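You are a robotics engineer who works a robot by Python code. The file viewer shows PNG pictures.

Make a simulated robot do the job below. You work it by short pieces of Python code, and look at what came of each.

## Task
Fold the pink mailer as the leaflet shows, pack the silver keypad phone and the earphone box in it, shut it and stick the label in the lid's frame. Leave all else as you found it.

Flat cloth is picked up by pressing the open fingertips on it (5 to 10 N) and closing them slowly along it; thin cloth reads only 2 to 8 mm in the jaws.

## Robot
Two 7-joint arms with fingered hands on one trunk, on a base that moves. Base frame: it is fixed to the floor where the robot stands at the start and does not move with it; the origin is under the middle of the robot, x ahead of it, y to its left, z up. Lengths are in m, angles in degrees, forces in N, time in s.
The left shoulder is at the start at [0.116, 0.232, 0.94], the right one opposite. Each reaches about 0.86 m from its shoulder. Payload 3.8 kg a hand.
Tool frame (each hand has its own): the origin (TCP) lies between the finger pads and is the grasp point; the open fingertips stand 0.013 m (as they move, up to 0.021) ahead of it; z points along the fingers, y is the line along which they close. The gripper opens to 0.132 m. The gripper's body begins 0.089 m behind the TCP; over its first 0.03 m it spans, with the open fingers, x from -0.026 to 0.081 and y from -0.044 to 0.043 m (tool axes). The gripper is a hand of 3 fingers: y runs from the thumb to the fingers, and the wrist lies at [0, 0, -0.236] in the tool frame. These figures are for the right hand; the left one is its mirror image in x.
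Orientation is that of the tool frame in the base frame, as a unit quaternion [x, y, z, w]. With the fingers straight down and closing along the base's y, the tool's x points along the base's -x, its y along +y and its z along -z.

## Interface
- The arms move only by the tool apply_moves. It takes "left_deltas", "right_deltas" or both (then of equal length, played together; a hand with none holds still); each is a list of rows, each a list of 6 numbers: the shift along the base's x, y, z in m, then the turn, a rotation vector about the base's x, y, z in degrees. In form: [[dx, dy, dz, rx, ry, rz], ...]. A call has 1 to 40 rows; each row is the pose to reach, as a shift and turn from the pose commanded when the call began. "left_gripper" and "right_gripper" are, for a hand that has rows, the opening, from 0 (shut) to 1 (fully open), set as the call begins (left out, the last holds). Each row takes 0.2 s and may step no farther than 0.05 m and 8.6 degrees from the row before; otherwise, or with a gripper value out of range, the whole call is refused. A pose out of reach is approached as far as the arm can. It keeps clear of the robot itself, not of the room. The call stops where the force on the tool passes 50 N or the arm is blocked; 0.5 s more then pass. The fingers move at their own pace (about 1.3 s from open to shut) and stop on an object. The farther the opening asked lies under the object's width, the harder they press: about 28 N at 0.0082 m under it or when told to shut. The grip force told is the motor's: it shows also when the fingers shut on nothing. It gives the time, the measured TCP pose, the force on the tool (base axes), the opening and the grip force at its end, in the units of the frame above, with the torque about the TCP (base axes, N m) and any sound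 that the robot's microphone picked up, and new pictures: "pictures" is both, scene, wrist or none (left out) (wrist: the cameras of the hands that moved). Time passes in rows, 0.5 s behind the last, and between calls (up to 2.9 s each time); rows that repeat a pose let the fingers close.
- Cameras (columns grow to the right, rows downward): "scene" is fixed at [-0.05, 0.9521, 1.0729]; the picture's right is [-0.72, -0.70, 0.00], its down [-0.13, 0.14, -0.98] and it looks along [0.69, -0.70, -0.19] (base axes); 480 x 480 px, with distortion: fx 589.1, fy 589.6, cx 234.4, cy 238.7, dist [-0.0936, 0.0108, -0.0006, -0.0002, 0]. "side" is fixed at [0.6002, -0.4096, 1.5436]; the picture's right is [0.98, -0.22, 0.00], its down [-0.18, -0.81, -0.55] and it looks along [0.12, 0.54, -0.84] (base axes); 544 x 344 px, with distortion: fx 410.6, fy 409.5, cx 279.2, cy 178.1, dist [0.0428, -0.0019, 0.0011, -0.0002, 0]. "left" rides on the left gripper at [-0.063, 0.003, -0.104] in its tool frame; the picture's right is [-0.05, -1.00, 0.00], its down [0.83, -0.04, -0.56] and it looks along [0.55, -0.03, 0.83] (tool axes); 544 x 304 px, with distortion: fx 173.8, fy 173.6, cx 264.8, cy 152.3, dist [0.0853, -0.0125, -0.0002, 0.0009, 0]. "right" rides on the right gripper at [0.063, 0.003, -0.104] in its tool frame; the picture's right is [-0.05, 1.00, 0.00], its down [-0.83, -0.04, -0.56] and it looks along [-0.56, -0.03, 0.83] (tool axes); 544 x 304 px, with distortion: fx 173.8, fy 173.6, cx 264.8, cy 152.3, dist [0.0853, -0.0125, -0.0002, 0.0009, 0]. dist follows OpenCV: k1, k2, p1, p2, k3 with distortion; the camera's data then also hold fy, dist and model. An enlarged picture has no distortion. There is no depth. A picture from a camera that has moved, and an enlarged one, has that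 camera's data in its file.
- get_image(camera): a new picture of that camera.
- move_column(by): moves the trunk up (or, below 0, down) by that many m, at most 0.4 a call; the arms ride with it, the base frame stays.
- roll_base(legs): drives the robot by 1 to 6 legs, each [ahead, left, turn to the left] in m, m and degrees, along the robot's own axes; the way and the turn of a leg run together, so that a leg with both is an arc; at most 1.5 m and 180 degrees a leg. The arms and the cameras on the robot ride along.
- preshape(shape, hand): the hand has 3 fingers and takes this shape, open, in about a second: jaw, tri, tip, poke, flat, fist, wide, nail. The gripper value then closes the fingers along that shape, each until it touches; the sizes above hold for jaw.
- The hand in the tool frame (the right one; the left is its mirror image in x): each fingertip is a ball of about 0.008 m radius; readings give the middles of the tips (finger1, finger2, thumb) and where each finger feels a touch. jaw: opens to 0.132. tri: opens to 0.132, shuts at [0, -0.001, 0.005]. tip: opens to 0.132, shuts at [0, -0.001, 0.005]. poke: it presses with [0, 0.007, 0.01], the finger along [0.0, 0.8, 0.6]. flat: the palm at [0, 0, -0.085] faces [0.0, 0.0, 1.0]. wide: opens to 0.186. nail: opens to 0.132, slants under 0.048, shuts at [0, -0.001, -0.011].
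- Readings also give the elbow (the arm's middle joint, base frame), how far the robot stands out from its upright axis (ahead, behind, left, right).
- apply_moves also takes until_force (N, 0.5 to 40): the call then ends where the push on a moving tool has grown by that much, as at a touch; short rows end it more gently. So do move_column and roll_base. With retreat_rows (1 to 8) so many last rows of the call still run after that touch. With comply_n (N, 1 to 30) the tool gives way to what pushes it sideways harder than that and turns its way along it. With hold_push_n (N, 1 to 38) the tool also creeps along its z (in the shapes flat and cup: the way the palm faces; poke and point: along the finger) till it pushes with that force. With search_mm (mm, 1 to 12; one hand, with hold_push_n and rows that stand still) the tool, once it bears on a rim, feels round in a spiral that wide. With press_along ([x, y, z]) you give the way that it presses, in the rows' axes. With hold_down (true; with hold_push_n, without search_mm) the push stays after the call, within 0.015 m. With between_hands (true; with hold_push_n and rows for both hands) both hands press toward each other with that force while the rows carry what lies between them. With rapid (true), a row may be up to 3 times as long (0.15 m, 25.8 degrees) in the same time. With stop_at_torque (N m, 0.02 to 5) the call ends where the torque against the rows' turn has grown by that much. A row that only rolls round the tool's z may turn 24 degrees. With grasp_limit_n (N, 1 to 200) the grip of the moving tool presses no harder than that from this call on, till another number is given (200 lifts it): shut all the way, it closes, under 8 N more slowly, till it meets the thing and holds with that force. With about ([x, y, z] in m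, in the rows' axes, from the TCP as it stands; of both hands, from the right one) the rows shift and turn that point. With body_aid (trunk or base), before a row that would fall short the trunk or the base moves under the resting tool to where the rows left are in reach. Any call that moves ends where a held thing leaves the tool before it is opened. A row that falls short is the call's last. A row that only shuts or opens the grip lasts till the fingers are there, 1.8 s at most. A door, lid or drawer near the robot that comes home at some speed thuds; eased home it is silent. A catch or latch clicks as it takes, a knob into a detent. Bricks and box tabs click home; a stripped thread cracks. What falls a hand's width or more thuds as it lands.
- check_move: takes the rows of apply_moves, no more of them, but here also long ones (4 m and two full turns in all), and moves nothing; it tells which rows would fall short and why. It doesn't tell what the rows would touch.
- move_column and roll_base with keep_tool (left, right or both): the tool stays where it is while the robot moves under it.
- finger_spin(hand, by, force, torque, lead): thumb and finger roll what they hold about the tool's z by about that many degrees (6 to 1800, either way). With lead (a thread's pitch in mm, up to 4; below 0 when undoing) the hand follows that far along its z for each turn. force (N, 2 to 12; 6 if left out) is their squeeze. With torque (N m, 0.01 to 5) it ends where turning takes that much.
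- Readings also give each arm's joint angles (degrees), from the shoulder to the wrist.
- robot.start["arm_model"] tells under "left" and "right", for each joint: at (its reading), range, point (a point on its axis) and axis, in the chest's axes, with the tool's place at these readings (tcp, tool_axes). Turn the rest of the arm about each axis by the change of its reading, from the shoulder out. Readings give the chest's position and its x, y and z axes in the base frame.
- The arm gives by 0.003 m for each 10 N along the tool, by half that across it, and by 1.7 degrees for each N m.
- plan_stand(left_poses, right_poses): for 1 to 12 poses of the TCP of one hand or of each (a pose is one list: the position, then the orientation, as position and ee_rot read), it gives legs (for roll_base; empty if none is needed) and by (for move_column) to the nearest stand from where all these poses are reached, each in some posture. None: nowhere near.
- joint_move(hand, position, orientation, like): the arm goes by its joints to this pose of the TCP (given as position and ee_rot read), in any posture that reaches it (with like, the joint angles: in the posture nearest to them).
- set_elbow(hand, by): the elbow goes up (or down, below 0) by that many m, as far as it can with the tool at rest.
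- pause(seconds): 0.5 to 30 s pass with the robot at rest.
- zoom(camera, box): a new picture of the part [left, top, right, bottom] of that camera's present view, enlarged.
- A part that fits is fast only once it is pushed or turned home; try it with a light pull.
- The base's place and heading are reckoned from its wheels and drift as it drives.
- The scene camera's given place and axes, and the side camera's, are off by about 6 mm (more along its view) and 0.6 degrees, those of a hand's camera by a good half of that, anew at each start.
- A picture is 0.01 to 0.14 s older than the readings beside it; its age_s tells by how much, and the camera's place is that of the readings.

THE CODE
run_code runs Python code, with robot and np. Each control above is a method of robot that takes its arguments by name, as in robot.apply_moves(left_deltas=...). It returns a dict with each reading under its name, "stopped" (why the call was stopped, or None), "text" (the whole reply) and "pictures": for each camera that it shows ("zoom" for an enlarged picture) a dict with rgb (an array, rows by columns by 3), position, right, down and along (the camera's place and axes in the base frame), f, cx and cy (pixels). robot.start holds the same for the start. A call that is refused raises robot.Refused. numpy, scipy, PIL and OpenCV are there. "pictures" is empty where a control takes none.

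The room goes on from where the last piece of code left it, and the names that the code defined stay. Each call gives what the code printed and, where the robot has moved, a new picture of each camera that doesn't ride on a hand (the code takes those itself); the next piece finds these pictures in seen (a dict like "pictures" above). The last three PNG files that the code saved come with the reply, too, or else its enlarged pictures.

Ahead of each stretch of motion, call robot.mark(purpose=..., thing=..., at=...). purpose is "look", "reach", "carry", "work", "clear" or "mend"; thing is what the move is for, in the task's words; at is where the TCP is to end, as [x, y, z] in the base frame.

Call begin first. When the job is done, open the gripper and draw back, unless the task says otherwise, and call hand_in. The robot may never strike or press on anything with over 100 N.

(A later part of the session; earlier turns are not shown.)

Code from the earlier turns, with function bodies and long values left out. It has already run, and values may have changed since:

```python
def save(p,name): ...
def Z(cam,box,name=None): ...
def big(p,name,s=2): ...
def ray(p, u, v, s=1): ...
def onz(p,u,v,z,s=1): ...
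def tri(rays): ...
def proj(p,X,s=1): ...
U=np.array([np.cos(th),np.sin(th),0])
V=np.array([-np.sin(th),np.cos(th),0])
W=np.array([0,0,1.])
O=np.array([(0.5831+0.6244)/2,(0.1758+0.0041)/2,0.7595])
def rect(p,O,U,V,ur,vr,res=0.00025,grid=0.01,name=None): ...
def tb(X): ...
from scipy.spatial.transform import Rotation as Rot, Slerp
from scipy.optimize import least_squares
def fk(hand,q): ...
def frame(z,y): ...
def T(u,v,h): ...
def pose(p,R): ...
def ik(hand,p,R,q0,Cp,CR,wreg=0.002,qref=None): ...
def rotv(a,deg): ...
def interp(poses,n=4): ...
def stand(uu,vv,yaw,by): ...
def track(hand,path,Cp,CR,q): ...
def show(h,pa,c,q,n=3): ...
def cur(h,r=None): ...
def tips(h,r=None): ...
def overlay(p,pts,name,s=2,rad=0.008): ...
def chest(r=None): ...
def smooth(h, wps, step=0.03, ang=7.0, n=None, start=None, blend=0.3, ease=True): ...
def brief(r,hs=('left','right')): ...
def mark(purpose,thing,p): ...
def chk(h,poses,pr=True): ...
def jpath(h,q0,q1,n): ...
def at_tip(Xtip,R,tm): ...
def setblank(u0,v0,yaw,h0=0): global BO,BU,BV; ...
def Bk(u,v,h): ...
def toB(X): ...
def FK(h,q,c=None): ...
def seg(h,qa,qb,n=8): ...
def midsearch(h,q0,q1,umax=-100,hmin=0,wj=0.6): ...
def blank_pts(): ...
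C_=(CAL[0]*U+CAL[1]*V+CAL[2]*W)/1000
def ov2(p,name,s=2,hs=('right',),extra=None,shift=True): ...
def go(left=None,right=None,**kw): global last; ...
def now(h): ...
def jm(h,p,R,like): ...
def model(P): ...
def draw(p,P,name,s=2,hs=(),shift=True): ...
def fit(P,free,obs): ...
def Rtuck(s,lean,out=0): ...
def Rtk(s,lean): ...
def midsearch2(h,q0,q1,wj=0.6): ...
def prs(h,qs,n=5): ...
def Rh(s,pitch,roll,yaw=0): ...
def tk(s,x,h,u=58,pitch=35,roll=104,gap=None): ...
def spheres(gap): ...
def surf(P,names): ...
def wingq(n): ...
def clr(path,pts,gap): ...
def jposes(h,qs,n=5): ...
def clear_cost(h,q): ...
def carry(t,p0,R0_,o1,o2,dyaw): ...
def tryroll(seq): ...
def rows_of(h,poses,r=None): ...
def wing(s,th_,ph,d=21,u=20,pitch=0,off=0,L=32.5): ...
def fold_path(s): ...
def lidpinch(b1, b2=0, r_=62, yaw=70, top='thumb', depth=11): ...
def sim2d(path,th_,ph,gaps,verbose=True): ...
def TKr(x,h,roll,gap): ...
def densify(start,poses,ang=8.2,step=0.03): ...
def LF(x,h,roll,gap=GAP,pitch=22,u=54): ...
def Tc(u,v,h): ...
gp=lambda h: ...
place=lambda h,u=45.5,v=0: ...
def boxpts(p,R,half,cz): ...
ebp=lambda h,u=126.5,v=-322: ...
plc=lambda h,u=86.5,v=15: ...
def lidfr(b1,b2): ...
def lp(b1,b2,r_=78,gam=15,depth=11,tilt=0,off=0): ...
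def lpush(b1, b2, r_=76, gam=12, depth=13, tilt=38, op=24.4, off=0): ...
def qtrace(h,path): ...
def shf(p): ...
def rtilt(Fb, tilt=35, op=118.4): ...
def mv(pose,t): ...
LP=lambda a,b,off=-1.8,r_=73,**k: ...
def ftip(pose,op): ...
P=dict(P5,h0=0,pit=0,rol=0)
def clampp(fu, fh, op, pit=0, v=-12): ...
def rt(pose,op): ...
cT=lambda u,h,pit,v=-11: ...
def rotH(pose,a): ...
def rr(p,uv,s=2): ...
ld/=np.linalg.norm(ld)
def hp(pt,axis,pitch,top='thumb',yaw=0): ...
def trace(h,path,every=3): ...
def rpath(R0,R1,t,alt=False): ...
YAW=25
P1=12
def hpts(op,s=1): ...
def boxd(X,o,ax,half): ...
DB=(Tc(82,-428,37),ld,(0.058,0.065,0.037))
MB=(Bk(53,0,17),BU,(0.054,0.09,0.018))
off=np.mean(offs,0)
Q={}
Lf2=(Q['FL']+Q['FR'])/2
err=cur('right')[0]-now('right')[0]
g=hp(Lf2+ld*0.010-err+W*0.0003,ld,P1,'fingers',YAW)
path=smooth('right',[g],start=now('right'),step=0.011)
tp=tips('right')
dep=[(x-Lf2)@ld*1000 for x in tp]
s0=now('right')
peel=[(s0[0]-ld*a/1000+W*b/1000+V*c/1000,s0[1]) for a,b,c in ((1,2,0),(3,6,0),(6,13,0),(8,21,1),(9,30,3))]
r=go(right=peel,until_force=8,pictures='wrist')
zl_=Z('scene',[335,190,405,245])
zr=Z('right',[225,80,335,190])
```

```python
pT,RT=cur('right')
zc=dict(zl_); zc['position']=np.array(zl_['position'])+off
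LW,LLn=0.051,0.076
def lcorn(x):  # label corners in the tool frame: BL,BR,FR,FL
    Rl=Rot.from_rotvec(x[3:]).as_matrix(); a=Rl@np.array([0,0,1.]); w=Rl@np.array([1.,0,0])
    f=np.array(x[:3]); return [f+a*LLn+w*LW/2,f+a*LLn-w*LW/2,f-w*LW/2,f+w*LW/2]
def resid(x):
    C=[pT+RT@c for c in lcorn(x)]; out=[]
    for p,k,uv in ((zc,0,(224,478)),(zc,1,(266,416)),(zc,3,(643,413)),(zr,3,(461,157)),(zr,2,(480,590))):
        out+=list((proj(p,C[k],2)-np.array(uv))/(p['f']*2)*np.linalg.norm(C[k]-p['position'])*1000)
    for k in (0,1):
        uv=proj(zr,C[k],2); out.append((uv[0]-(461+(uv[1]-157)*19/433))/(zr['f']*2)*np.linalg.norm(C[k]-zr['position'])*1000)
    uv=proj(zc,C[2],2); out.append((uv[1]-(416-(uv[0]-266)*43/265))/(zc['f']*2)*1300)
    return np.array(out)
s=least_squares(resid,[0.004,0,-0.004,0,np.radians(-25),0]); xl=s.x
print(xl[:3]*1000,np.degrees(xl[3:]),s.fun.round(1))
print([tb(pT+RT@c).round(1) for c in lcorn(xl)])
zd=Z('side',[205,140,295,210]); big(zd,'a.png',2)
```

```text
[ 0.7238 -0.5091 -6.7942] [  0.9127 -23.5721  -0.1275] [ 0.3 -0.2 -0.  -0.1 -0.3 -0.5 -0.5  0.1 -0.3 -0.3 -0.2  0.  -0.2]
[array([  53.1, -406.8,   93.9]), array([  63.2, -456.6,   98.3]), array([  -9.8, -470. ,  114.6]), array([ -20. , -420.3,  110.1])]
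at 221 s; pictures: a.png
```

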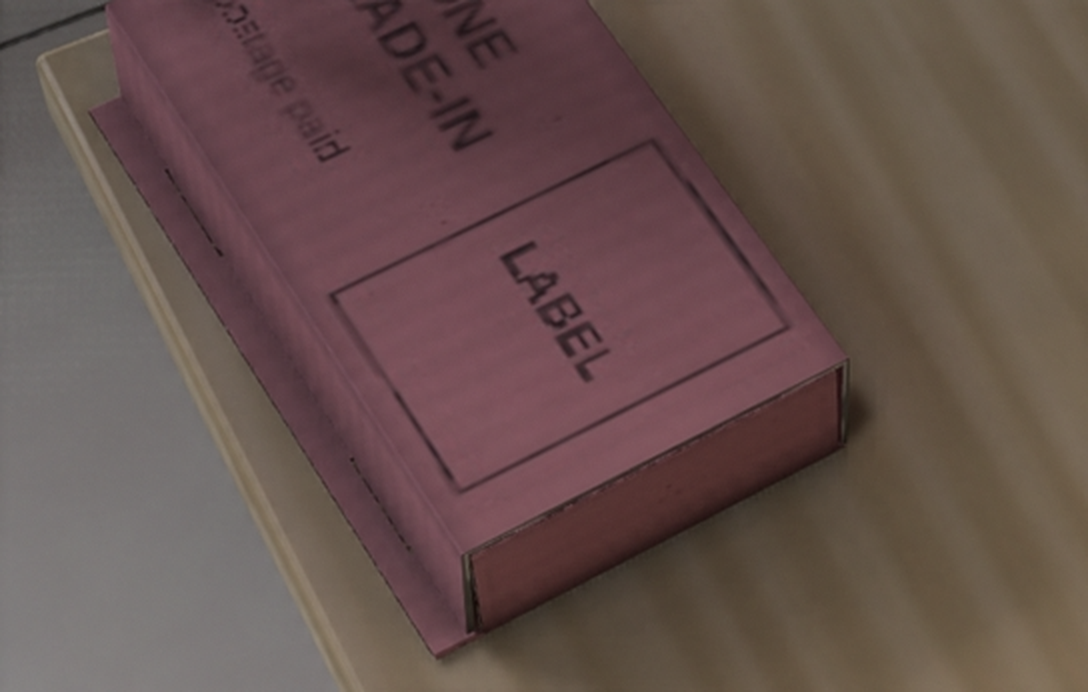

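```python
a,b=[onz(zd,u,v,O[2]-0.0005,2) for u,v in ((89,109),(438,655))]
o=tb((a+b)/2); yw=np.degrees(np.arctan2(-(a-b)@U,(a-b)@V)); print(o,yw,np.linalg.norm(a-b))
P.update(u0=o[0],v0=o[1],yaw=yw,b1=90,b2=90,b3=90); setblank(o[0],o[1],yw)
for h in (32,33.5,35):
    print(h,[toB(onz(zd,u,v,O[2]+h/1000,2)+C_).round(1)[:2] for u,v in ((331,295),(654,140),(790,328),(459,492),(848,359),(462,556))])
```

```text
[-11.7006  39.0807  -0.5   ] 5.3672126004103635 0.17794375500956383
32 [array([ 17.2, -12. ]), array([101.2, -12.3]), array([100.9, -73.7]), array([ 16.9, -73. ]), array([107.6, -87.6]), array([  9.6, -87.6])]
33.5 [array([ 16.9, -13. ]), array([100.7, -13.3]), array([100.4, -74.6]), array([ 16.5, -73.8]), array([107.1, -88.4]), array([  9.3, -88.4])]
35 [array([ 16.5, -14. ]), array([100.2, -14.3]), array([ 99.9, -75.4]), array([ 16.2, -74.7]), array([106.6, -89.3]), array([  9. , -89.3])]
at 221 s; pictures: none, as the robot has not moved
```

```python
HL=33.7
def layp(hf,dl=25,u=96.6,v=-43.8,yaw=0,rol=0):
    a0=rotv(W,yaw)@BU; w=np.cross(W,a0); a=a0*np.cos(np.radians(dl))-W*np.sin(np.radians(dl)); w=rotv(a0,rol)@w; w-=a*(w@a); w/=np.linalg.norm(w); n=np.cross(a,w)
    R=np.column_stack([w,n,a])@Rot.from_rotvec(xl[3:]).as_matrix().T
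    C=lcorn(xl); return Bk(u,v,hf)-R@(C[0]+C[1])/2,R
NAIL=np.array([0,-0.0105,0.0154])
def lpr(u,v,h,pitch=56,gam=12):
    z=(-BV*np.cos(np.radians(gam))+BU*np.sin(np.radians(gam)))*np.cos(np.radians(pitch))-W*np.sin(np.radians(pitch))
    R=frame(z,W); return Bk(u,v,h)-R@NAIL,R
hov=layp(HL+9); s0=now('right')
print(toB(hov[0]),[toB(hov[0]+hov[1]@c).round(1) for c in lcorn(xl)])
cp=smooth('right',[(Tc(12,-370,122),rpath(s0[1],hov[1],0.15)),(Tc(42,-230,118),rpath(s0[1],hov[1],0.55)),(Bk(32,-85,92),hov[1]),hov],start=s0,step=0.035,blend=0.5)
Ls=now('left'); lh=lpr(86,22,66)
lpp=smooth('left',[(Ls[0]+W*0.03+BV*0.002,rpath(Ls[1],lh[1],0.3)),lh],start=Ls,n=len(cp),blend=0.5)
print(len(cp)); t1=chk('right',cp+[layp(HL)]); t2=chk('left',lpp+[lpr(88,-43.8,50),lpr(88,-43.8,33),lpr(27,-62,33),lpr(27,-25,33)])
for (p,R),(pl,Rl_) in zip(cp,lpp):
    X=np.array([p+R@c for c in lcorn(xl)]); XL=pl+hpts(0,-1)@Rl_.T; XR=np.vstack([p+hpts(0)@R.T,X])
    print(tb(p).round(0),'label: disp %.0f mailer %.0f | left-mailer %.0f | hands %.0f'%(boxd(X,*DB),boxd(X,*MB),boxd(XL,*MB),np.linalg.norm(XL[:,None]-XR[None],axis=2).min()*1000))
```

```text
[ 33.8802 -41.7494  72.6286] [array([ 96.6, -18.3,  42.7]), array([ 96.6, -69.3,  42.7]), array([ 27.7, -69.3,  74.8]), array([ 27.7, -18.3,  74.8])]
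15
every row is in reach
every row is in reach
[  -5. -426.  113.] label: disp 22 mailer 350 | left-mailer 0 | hands 512
[   3. -394.  118.] label: disp 27 mailer 321 | left-mailer 5 | hands 481
[  11. -362.  121.] label: disp 31 mailer 291 | left-mailer 14 | hands 451
[  18. -329.  121.] label: disp 33 mailer 260 | left-mailer 20 | hands 415
[  25. -297.  120.] label: disp 53 mailer 230 | left-mailer 23 | hands 375
[  32. -264.  119.] label: disp 80 mailer 199 | left-mailer 24 | hands 335
[  36. -231.  117.] label: disp 109 mailer 168 | left-mailer 25 | hands 295
[  37. -198.  114.] label: disp 140 mailer 136 | left-mailer 26 | hands 254
[  35. -165.  110.] label: disp 172 mailer 104 | left-mailer 27 | hands 214
[  32. -132.  105.] label: disp 205 mailer 73 | left-mailer 28 | hands 173
[ 30. -99. 101.] label: disp 237 mailer 46 | left-mailer 29 | hands 133
[ 27. -66.  97.] label: disp 270 mailer 30 | left-mailer 30 | hands 94
[ 25. -34.  90.] label: disp 302 mailer 23 | left-mailer 31 | hands 60
[ 24. -11.  79.] label: disp 325 mailer 12 | left-mailer 31 | hands 40
[23. -0. 75.] label: disp 335 mailer 8 | left-mailer 32 | hands 32
at 221 s; pictures: scene, side
```

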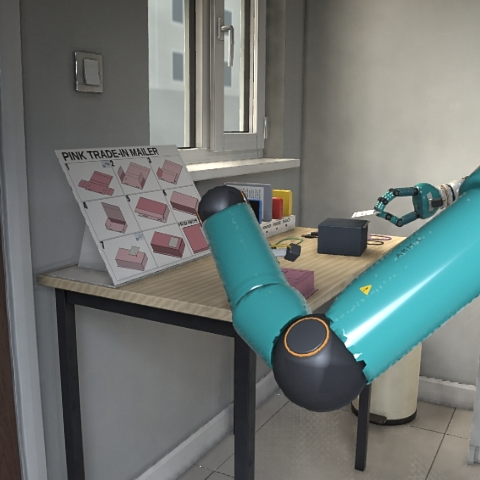

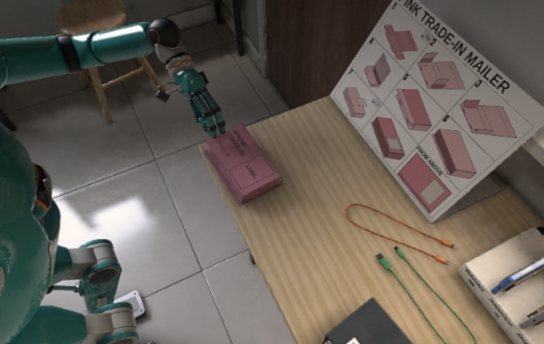

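```python
def hdense(op,s):
    o=op/2000; segs=[]
    for x in (-0.012,0.012): segs+=[((x,o+0.008,0.005),(x,o+0.027,-0.008),0.011),((x,o+0.027,-0.008),(x,o+0.044,-0.035),0.012),((x,o+0.044,-0.035),(x,0.03,-0.085),0.013)]
    segs+=[((0,-o-0.009,0.004),(0,-o-0.022,-0.014),0.011),((0,-o-0.022,-0.014),(0,-o-0.040,-0.04),0.013),((0,-o-0.04,-0.04),(0,-0.03,-0.088),0.014)]
    segs+=[((0,0,-0.118),(0,0,-0.236),0.044),((0,0,-0.115),(s*0.068,0,-0.112),0.02),((-s*0.035,0,-0.11),(-s*0.035,0,-0.15),0.014)]
    Pn=[];Rr=[]
    for a,b,r_ in segs:
        for t in np.linspace(0,1,7): Pn.append(np.array(a)*(1-t)+np.array(b)*t); Rr.append(r_)
    return np.array(Pn),np.array(Rr)
def hh(L,R_,opl=0,opr=0):
    A,ra=hdense(opl,-1);B,rb=hdense(opr,1); XA=L[0]+A@L[1].T; XB=R_[0]+B@R_[1].T
    D=np.linalg.norm(XA[:,None]-XB[None],axis=2)-ra[:,None]-rb[None]; i,j=np.unravel_index(D.argmin(),D.shape)
    return round(D.min()*1000),(A[i]*1000).round(),(B[j]*1000).round()
for gam in (12,0,-10,-20):
  for pitch in (50,58):
    print(gam,pitch,hh(lpr(86,22,66,pitch,gam),hov,26),hh(lpr(88,-43.8,37,pitch,gam),layp(HL),0,8),end=' ')
    r_=robot.check_move(left_deltas=rows_of('left',[lpr(86,22,66,pitch,gam)]*3+[lpr(88,-43.8,37,pitch,gam)]),right_deltas=rows_of('right',[cp[6],cp[11],hov,layp(HL)])); print(r_['text'].split('\n')[0][:120])
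```

```text
12 50 (31, array([-12.,  21.,   5.]), array([12.,  8.,  5.])) (10, array([-12.,  18.,  -2.]), array([-12.,  12.,   5.])) every row is in reach
12 58 (29, array([-12.,  21.,   5.]), array([12.,  8.,  5.])) (12, array([-12.,  14.,   1.]), array([-12.,  12.,   5.])) every row is in reach
0 50 (30, array([-12.,  40.,  -8.]), array([12., 27., -8.])) (7, array([-12.,  18.,  -2.]), array([-12.,  12.,   5.])) every row is in reach
0 58 (25, array([-12.,  40.,  -8.]), array([12., 27., -8.])) (8, array([-12.,  18.,  -2.]), array([-12.,  12.,   5.])) every row is in reach
-10 50 (28, array([-12.,  40.,  -8.]), array([12., 27., -8.])) (5, array([-12.,  27.,  -8.]), array([-12.,  15.,   3.])) every row is in reach
-10 58 (22, array([-12.,  40.,  -8.]), array([12., 27., -8.])) (5, array([-12.,  27.,  -8.]), array([-12.,  15.,   3.])) every row is in reach
-20 50 (28, array([-12.,  40.,  -8.]), array([12., 27., -8.])) (3, array([-12.,  27.,  -8.]), array([-12.,  15.,   3.])) every row is in reach
-20 58 (21, array([-12.,  40.,  -8.]), array([12., 27., -8.])) (1, array([-12.,  27.,  -8.]), array([-12.,  15.,   3.])) every row is in reach
at 221 s; pictures: scene, side
```

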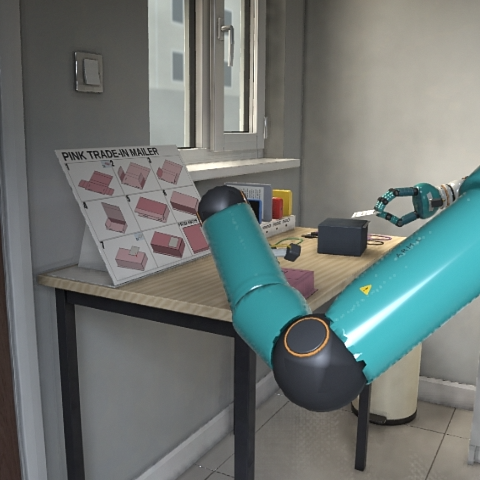

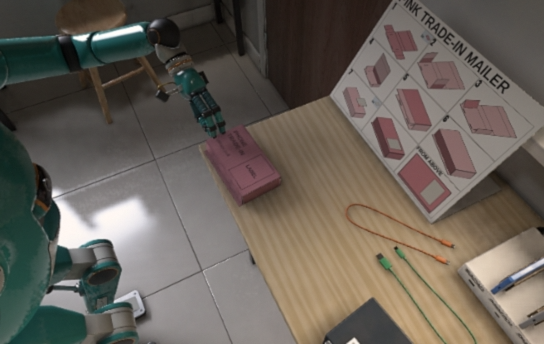

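```python
lh=lpr(87,30,62)
lpp=smooth('left',[(Ls[0]+W*0.03+BV*0.004,rpath(Ls[1],lh[1],0.3)),lh],start=Ls,n=len(cp),blend=0.5)
mark('carry','label',layp(HL)[0])
r=go(right=cp,left=lpp,pictures='wrist')
pT,RT=cur('right'); C=[pT+RT@c for c in lcorn(xl)]; print([toB(c).round(1) for c in C])
zd=Z('side',[205,140,295,210]); big(zd,'a.png',2)
pl=r['pictures']['left']; big(pl,'l.png',2)
big(r['pictures']['right'],'r.png',2)
print([proj(zd,c-C_,2).round(0) for c in C],[proj(pl,c,2).round(0) for c in C])
```

```text
t 224.5 stopped: None
left uvh [69.2 74.4 83.2] F(uvw) [ 1.1  0.3 -0.5] tq [0.0, 0.02, -0.01] w 0.0268 g 0.1 q [81.7, 43.7, -31.1, 101.6, 74.6, -85.2, -12.0]
right uvh [24.3  1.6 73.3] F(uvw) [ 0.3 -0.1  0.1] tq [0.02, 0.01, 0.03] w 0.0 g 11.2 q [41.2, 28.1, -22.5, 137.1, 10.3, -67.4, 32.8]
  > right_touch: [[0.0103, 0.0003, 0.0037], [-0.0118, -0.0003, 0.0036], [0.0002, -0.0012, 0.0022]]
  > left joints allow a turn about the tool's z of: [160.0, -200.0]
  > right joints allow a turn about the tool's z of: [90.0, -330.0]
[array([ 97.4, -16.3,  41.1]), array([ 97.6, -67.3,  41.2]), array([ 28.9, -67.5,  73.5]), array([ 28.6, -16.5,  73.5])]
[array([647., 135.]), array([762., 291.]), array([481., 345.]), array([368., 179.])] [array([497., 228.]), array([421., 184.]), array([342., -11.]), array([466.,  41.])]
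at 225 s; pictures: scene, side, a.png, l.png, r.png
```

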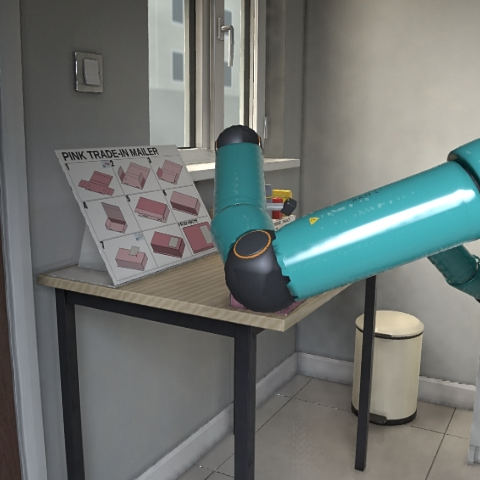

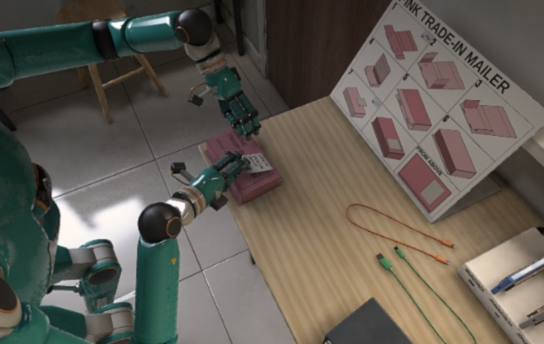

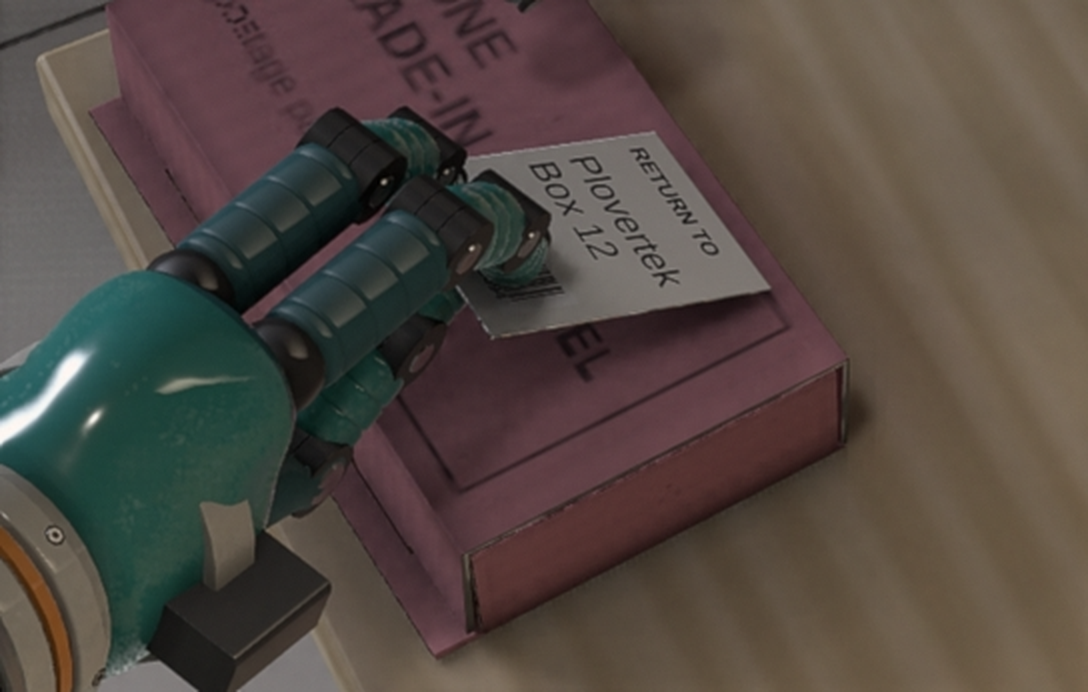

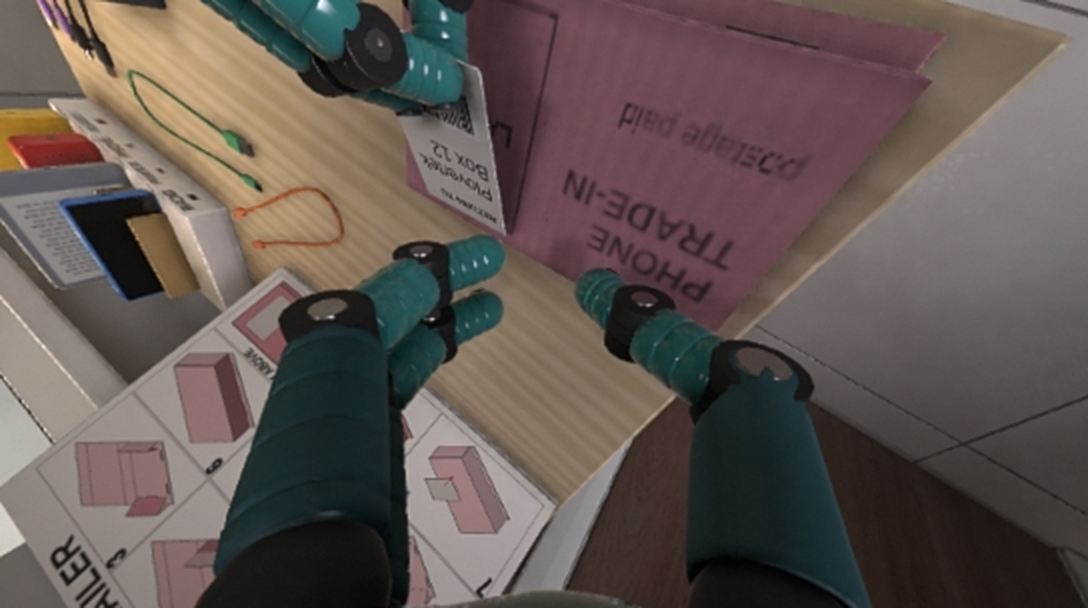

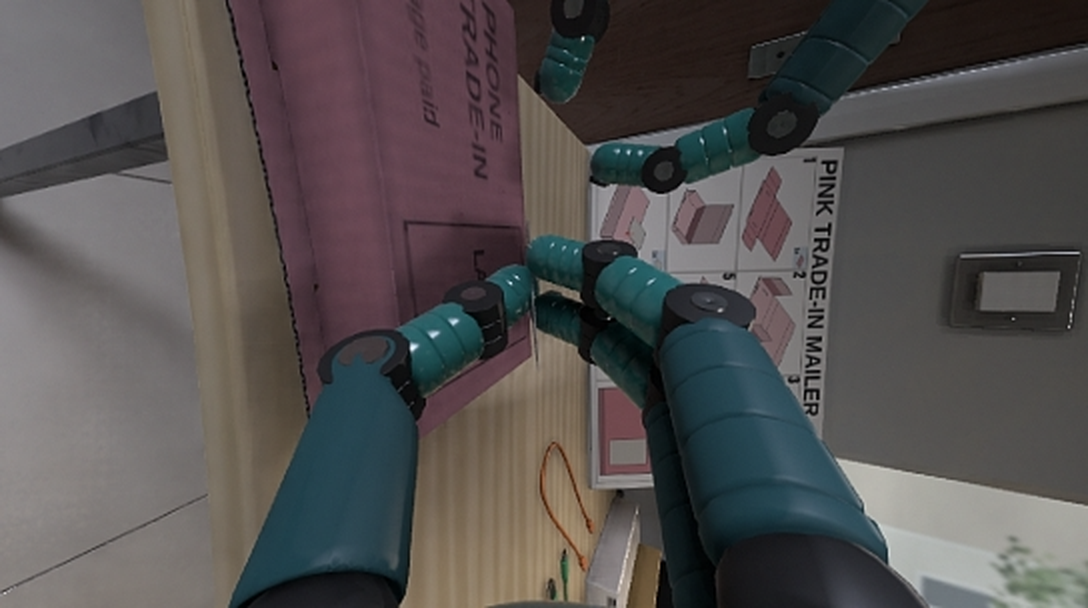

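```python
zl=Z('left',[185,0,305,135]); big(zl,'l.png',2)
zl2=Z('left',[200,80,275,130]); big(zl2,'b.png',2)
zr=Z('right',[230,95,300,195]); big(zr,'r.png',2)
```

```text
at 225 s; pictures: l.png, b.png, r.png
```

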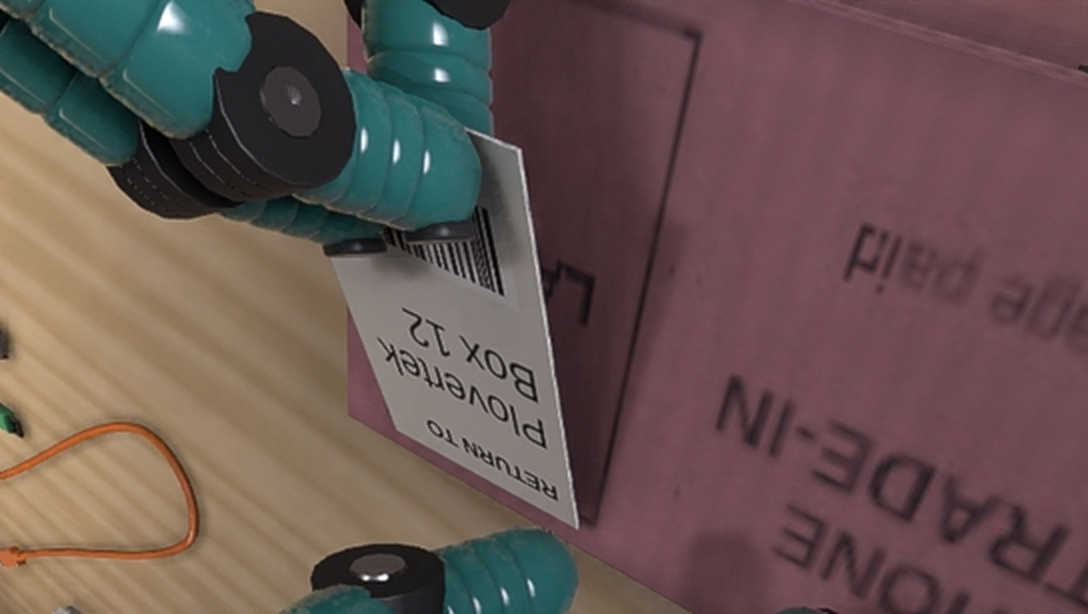

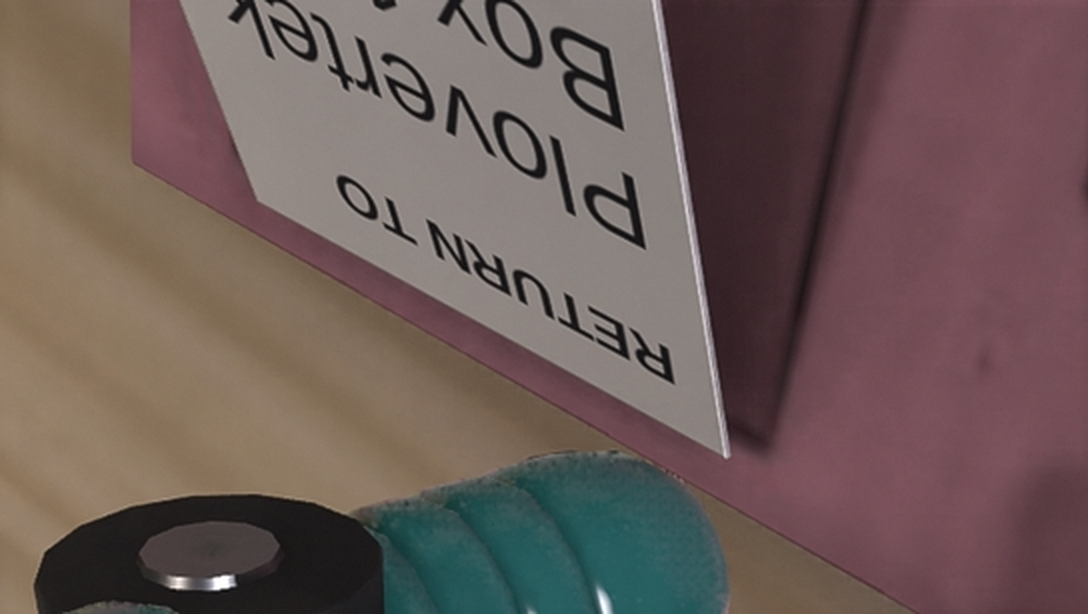

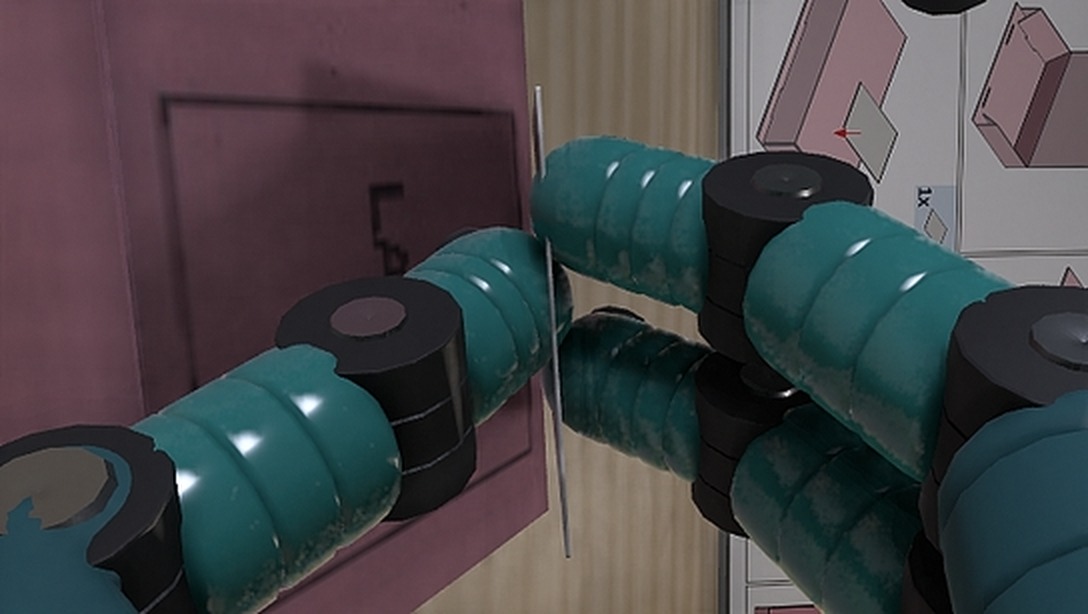

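```python
LIDP={'fFL':(16.85,-13.1),'fBL':(100.65,-13.4),'fBR':(100.35,-74.7),'fFR':(16.45,-73.9),'BR':(107.05,-88.5),'FL':(9.3,88.5)}
def adj(p,x):
    Qr=Rot.from_rotvec(x[3:6]).as_matrix(); q=dict(p); q['position']=np.array(p['position'])+x[:3]
    for k in ('right','down','along'): q[k]=Qr@np.array(p[k])
    return q
def calib(obs):
    def f(x):
        out=[]
        for p,k,uv in obs:
            X=Bk(*LIDP[k],HL); q=adj(p,x); out+=list((proj(q,X,2)-np.array(uv))/(p['f']*2)*np.linalg.norm(X-q['position'])*1000)
        return np.r_[out,x[:3]*1000/15,np.degrees(x[3:])/2]
    s=least_squares(f,np.zeros(6)); print('cal',(s.x[:3]*1000).round(1),np.degrees(s.x[3:]).round(2),s.fun[:-6].round(1)); return s.x
def labfit(obs,planes=()):
    def cn(x):
        Qr=Rot.from_rotvec(x[3:6]).as_matrix(); c=np.mean(C,0); return [c+x[:3]+Qr@((k-c)*x[6]) for k in C]
    def f(x):
        K=cn(x); out=[]
        for p,i,uv in obs: out+=list((proj(p,K[i],2)-np.array(uv))/(p['f']*2)*np.linalg.norm(K[i]-p['position'])*1000)
        return np.r_[out,(x[6]-1)*50]
    s=least_squares(f,[0,0,0,0,0,0,1]); K=cn(s.x); print('res',s.fun.round(1),s.x[6]); print([toB(k).round(1) for k in K]); return K
xL=calib([(zl,'fFL',(696,37)),(zl2,'fBL',(769,445)),(zl2,'BR',(133,162)),(pl,'FL',(929,81))])
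xR=calib([(zr,'fFL',(163,97)),(zr,'fBL',(515,113)),(zr,'fBR',(530,451)),(zr,'BR',(547,511))])
zds=adj(zd,np.r_[C_,0,0,0])
K=labfit([(zds,0,(655,131)),(zds,1,(770,291)),(zds,2,(493,338)),(adj(zl2,xL),0,(726,457)),(adj(zl2,xL),1,(257,200)),(adj(zl,xL),3,(520,148)),(adj(zr,xR),3,(538,87)),(adj(zr,xR),2,(568,557))])
```

```text
cal [-4.6  0.   2.1] [ 0.25 -0.9  -0.36] [ 0.2  0.6 -0.2  0.2 -0.2 -0.5  0.1 -0.3]
cal [-3.2  2.9 -2.5] [-0.4  -0.44  0.  ] [-0.1 -0.1 -0.   0.2 -0.1 -0.   0.2 -0.1]
res [ 0.2  0.6  0.3 -0.7 -0.9 -0.3 -0.1 -0.2  0.4  0.2 -0.7  0.2 -0.2  0.1
 -0.3  0.   0.5] 1.0097097759998515
[array([100.5, -14.7,  37.8]), array([100.6, -66.2,  38.8]), array([ 31.5, -65.7,  72.2]), array([ 31.4, -14.2,  71.1])]
at 225 s; pictures: none, as the robot has not moved
```

```python
Fe=(K[0]+K[1])/2; s0=now('right')
Qc=rotv(W,-0.3)@rotv(BU,1.1)
def corr(hf,du=0,dv=0): return Bk(96.9+du,-43.8+dv,hf)+Qc@(s0[0]-Fe),Qc@s0[1]
Ls=now('left'); l1=lpr(88,-36,49)
lpp=smooth('left',[lpr(88,-12,62),l1],start=Ls,step=0.018,blend=0.6); n=len(lpp)
rp=interp([s0,corr(HL+3.6),corr(HL+1.8)],2)
mark('carry','label',corr(HL+0.3)[0])
r=go(right=rp,left=lpp,left_gripper=0.0,pictures='wrist')
pT,RT=cur('right'); C=[pT+RT@c for c in lcorn(xl)]; print([toB(c).round(1) for c in C])
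print([toB(x).round(1) for x in tips('left')])
zd=Z('side',[205,140,295,210]); overlay(zd,[x-C_ for x in tips('left')],'a.png',2)
zl=Z('left',[225,60,385,200]); big(zl,'l.png',2)
zr=Z('right',[230,95,310,195]); big(zr,'r.png',2)
```

```text
t 226.1 stopped: None
left uvh [77.1  5.9 68.3] F(uvw) [-0.2  0.5 -0.5] tq [0.02, -0.01, -0.01] w 0.0 g 9.9 q [86.2, 34.8, -36.6, 95.2, 68.8, -83.0, -9.1]
right uvh [22.5 -2.9 70. ] F(uvw) [ 0.2 -0.1  0.2] tq [0.0, 0.0, 0.03] w 0.0 g 11.8 q [39.7, 28.2, -21.9, 137.7, 10.5, -66.4, 33.3]
  > right_touch: [[0.0116, -0.0001, 0.0037], [-0.0121, 0.0005, 0.0035], [0.0002, -0.0016, 0.0037]]
  > left joints allow a turn about the tool's z of: [160.0, -210.0]
  > right joints allow a turn about the tool's z of: [90.0, -330.0]
[array([ 95.2, -20.3,  38.1]), array([ 95.2, -71.3,  37.1]), array([ 26.5, -71.9,  69.7]), array([ 26.6, -20.9,  70.7])]
[array([ 77.5, -47.6,  65.4]), array([100.7, -42.7,  64.2]), array([ 87.9, -37.9,  62.4])]
at 226 s; pictures: scene, side, a.png, l.png, r.png
```

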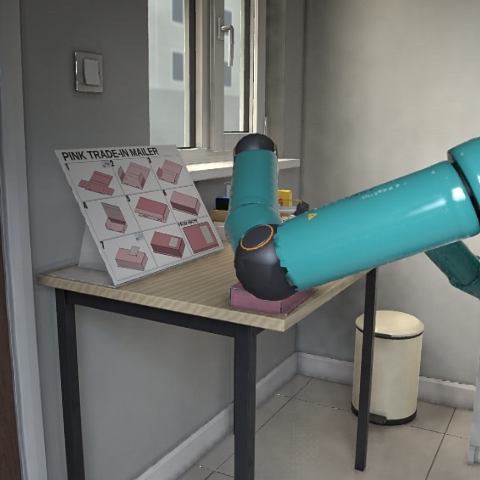

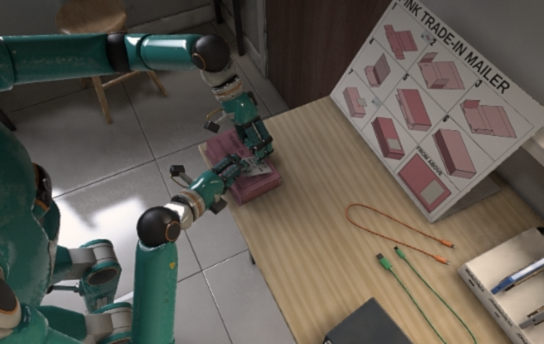

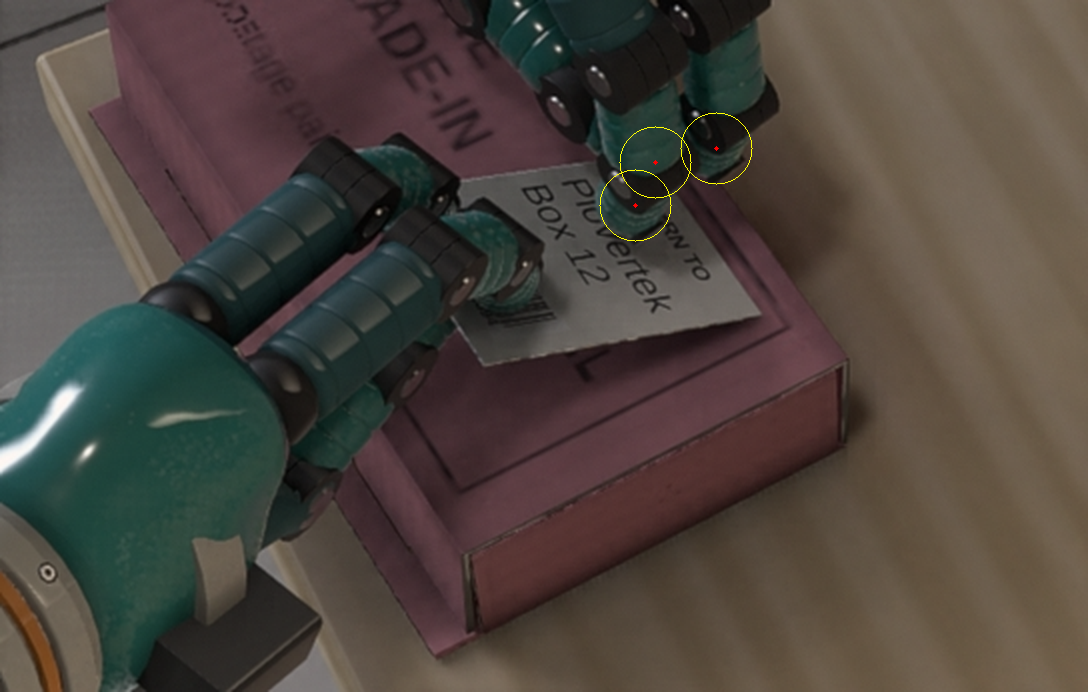

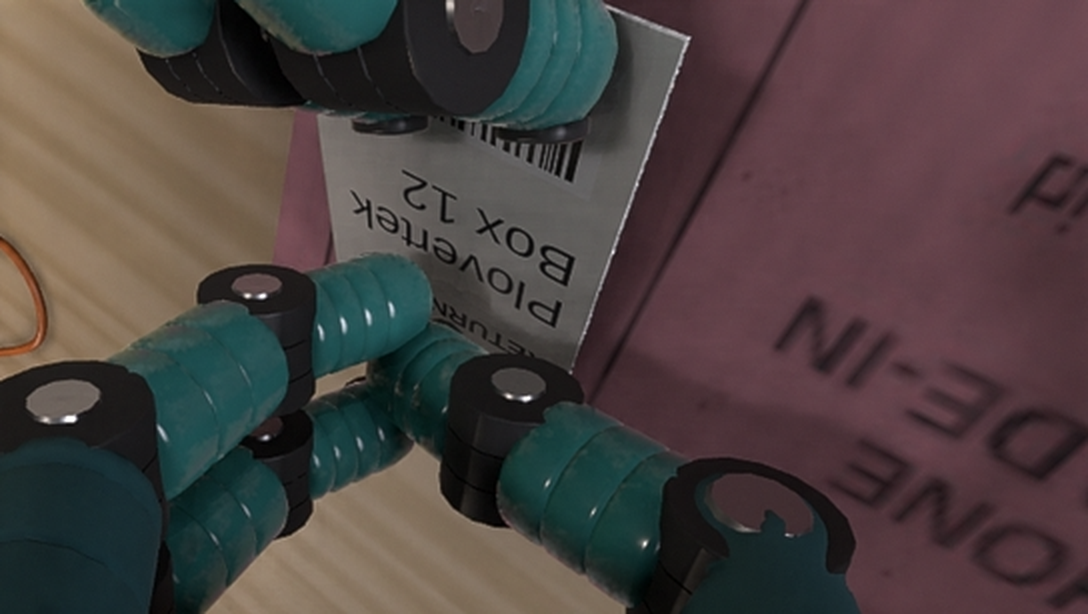

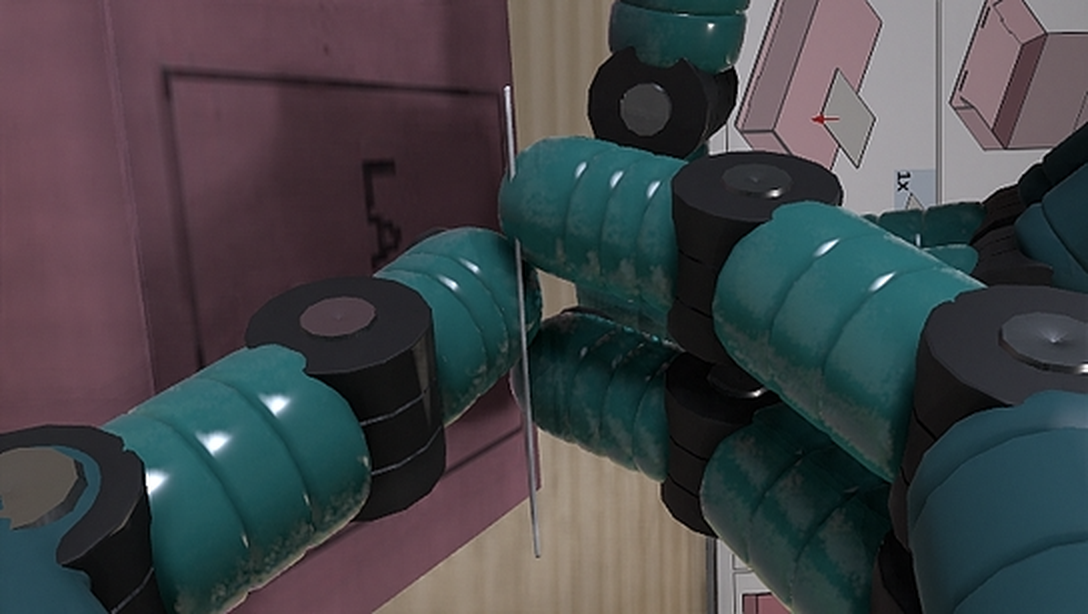

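```python
print('BR',toB(onz(zd,762,316,O[2]+0.0345,2)+C_).round(1))
tg=corr(HL+0.7,-1.4,0.5)
rp=interp([now('right'),tg],2)
lpp=[lpr(89.5,-36,h) for h in (45,41.5,39,37,35.5,34,32.5,31,29.5)]
mark('work','label',lpp[3][0])
r=go(right=rp,left=lpp,until_force=2.5,pictures='wrist')
pT,RT=cur('right'); C=[pT+RT@c for c in lcorn(xl)]; print([toB(c).round(1) for c in C])
print([toB(x).round(1) for x in tips('left')])
zd=Z('side',[205,140,295,210]); big(zd,'a.png',2)
zl=Z('left',[225,60,385,200]); big(zl,'l.png',2)
zr=Z('right',[230,95,310,195]); big(zr,'r.png',2)
```

```text
BR [ 96.4 -69.1  34.5]
t 227.9 stopped: stopped in row 6 (left hand): the force on the tool changed by as much as was asked; the commanded pose now lies on the row's line, as far along as the tool got
left uvh [79.5  8.5 56.8] F(uvw) [ 0.4 -0.5  0.3] tq [0.02, 0.01, -0.01] w 0.0 g 4.8 q [85.1, 34.7, -36.9, 94.5, 68.3, -81.9, -10.3]
right uvh [20.  -3.3 69.4] F(uvw) [-0.  -0.1  1.2] tq [0.01, 0.02, -0.01] w 0.0 g 12.2 q [39.4, 28.3, -21.9, 137.8, 10.5, -66.2, 33.3]
  > right_touch: [[0.0112, 0.0, 0.0043], [-0.0122, -0.0005, 0.0041], [0.0007, -0.0008, 0.0045]]
  > left joints allow a turn about the tool's z of: [160.0, -210.0]
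  > right joints allow a turn about the tool's z of: [90.0, -330.0]
  > stopped in row 6 (left hand): the force on the tool changed by as much as was asked; the commanded pose now lies on the row's line, as far along as the tool got
[array([ 92.7, -20.4,  37.5]), array([ 92.7, -71.4,  36.5]), array([ 24.1, -72. ,  69.1]), array([ 24.1, -21. ,  70.1])]
[array([ 80. , -45.3,  53.9]), array([103.2, -40.4,  52.7]), array([ 89.5, -35.4,  49.2])]
at 228 s; pictures: scene, side, a.png, l.png, r.png
```

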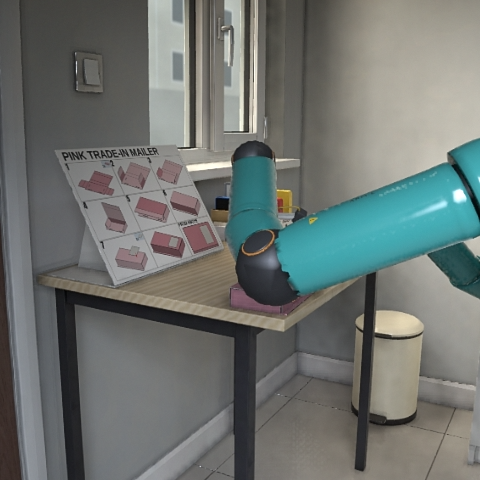

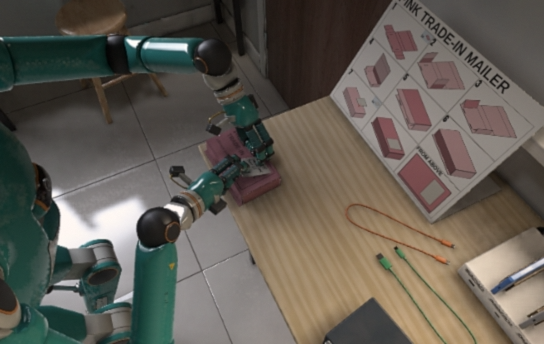

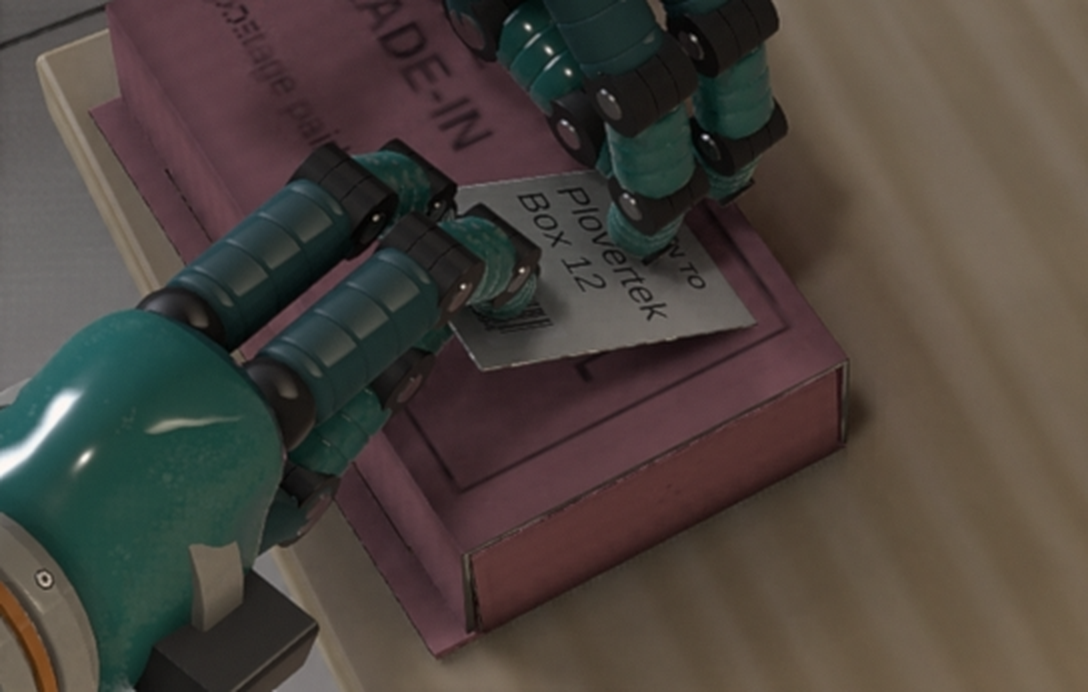

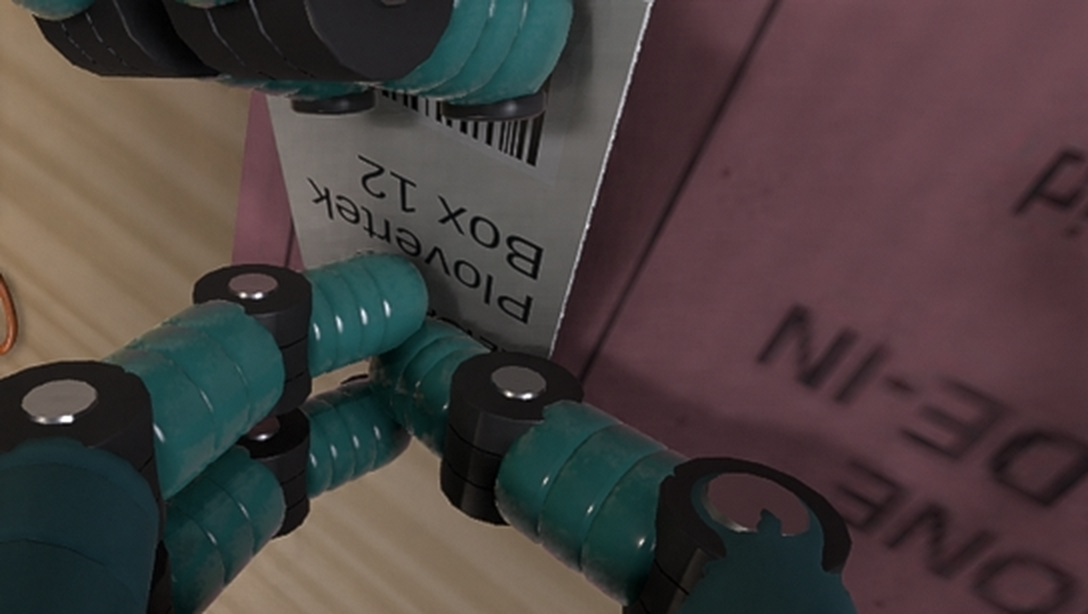

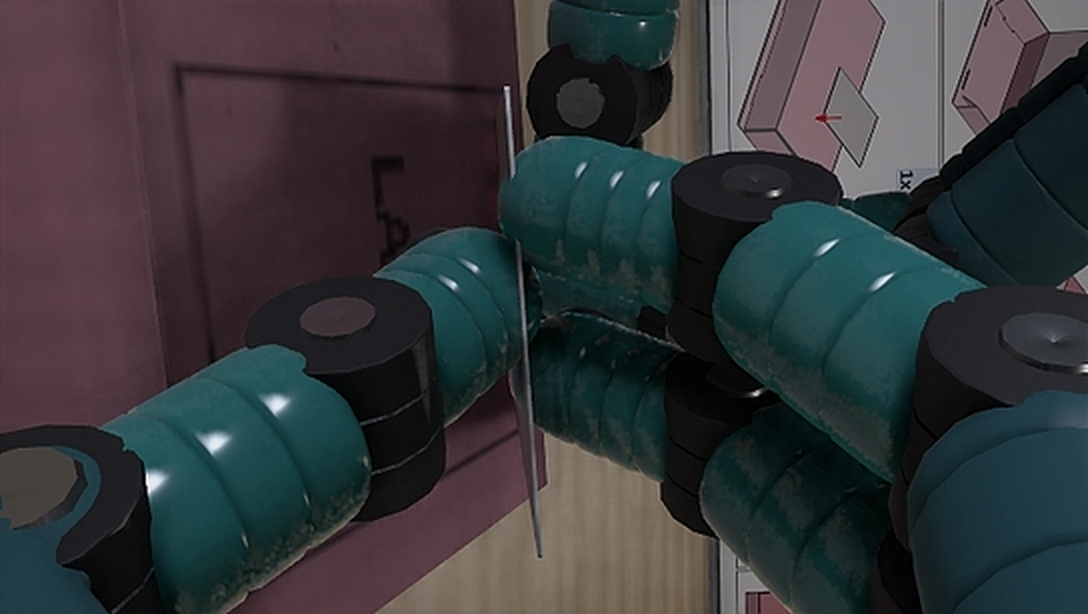

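```python
zz=Z('side',[240,155,285,183]); big(zz,'a.png',2)
rect(zz,Bk(0,0,HL+0.3)-C_,BU,BV,(0.06,0.115),(-0.095,-0.03),res=0.0001,grid=0.005,name='b.png')
```

```text
at 228 s; pictures: a.png, b.png
```

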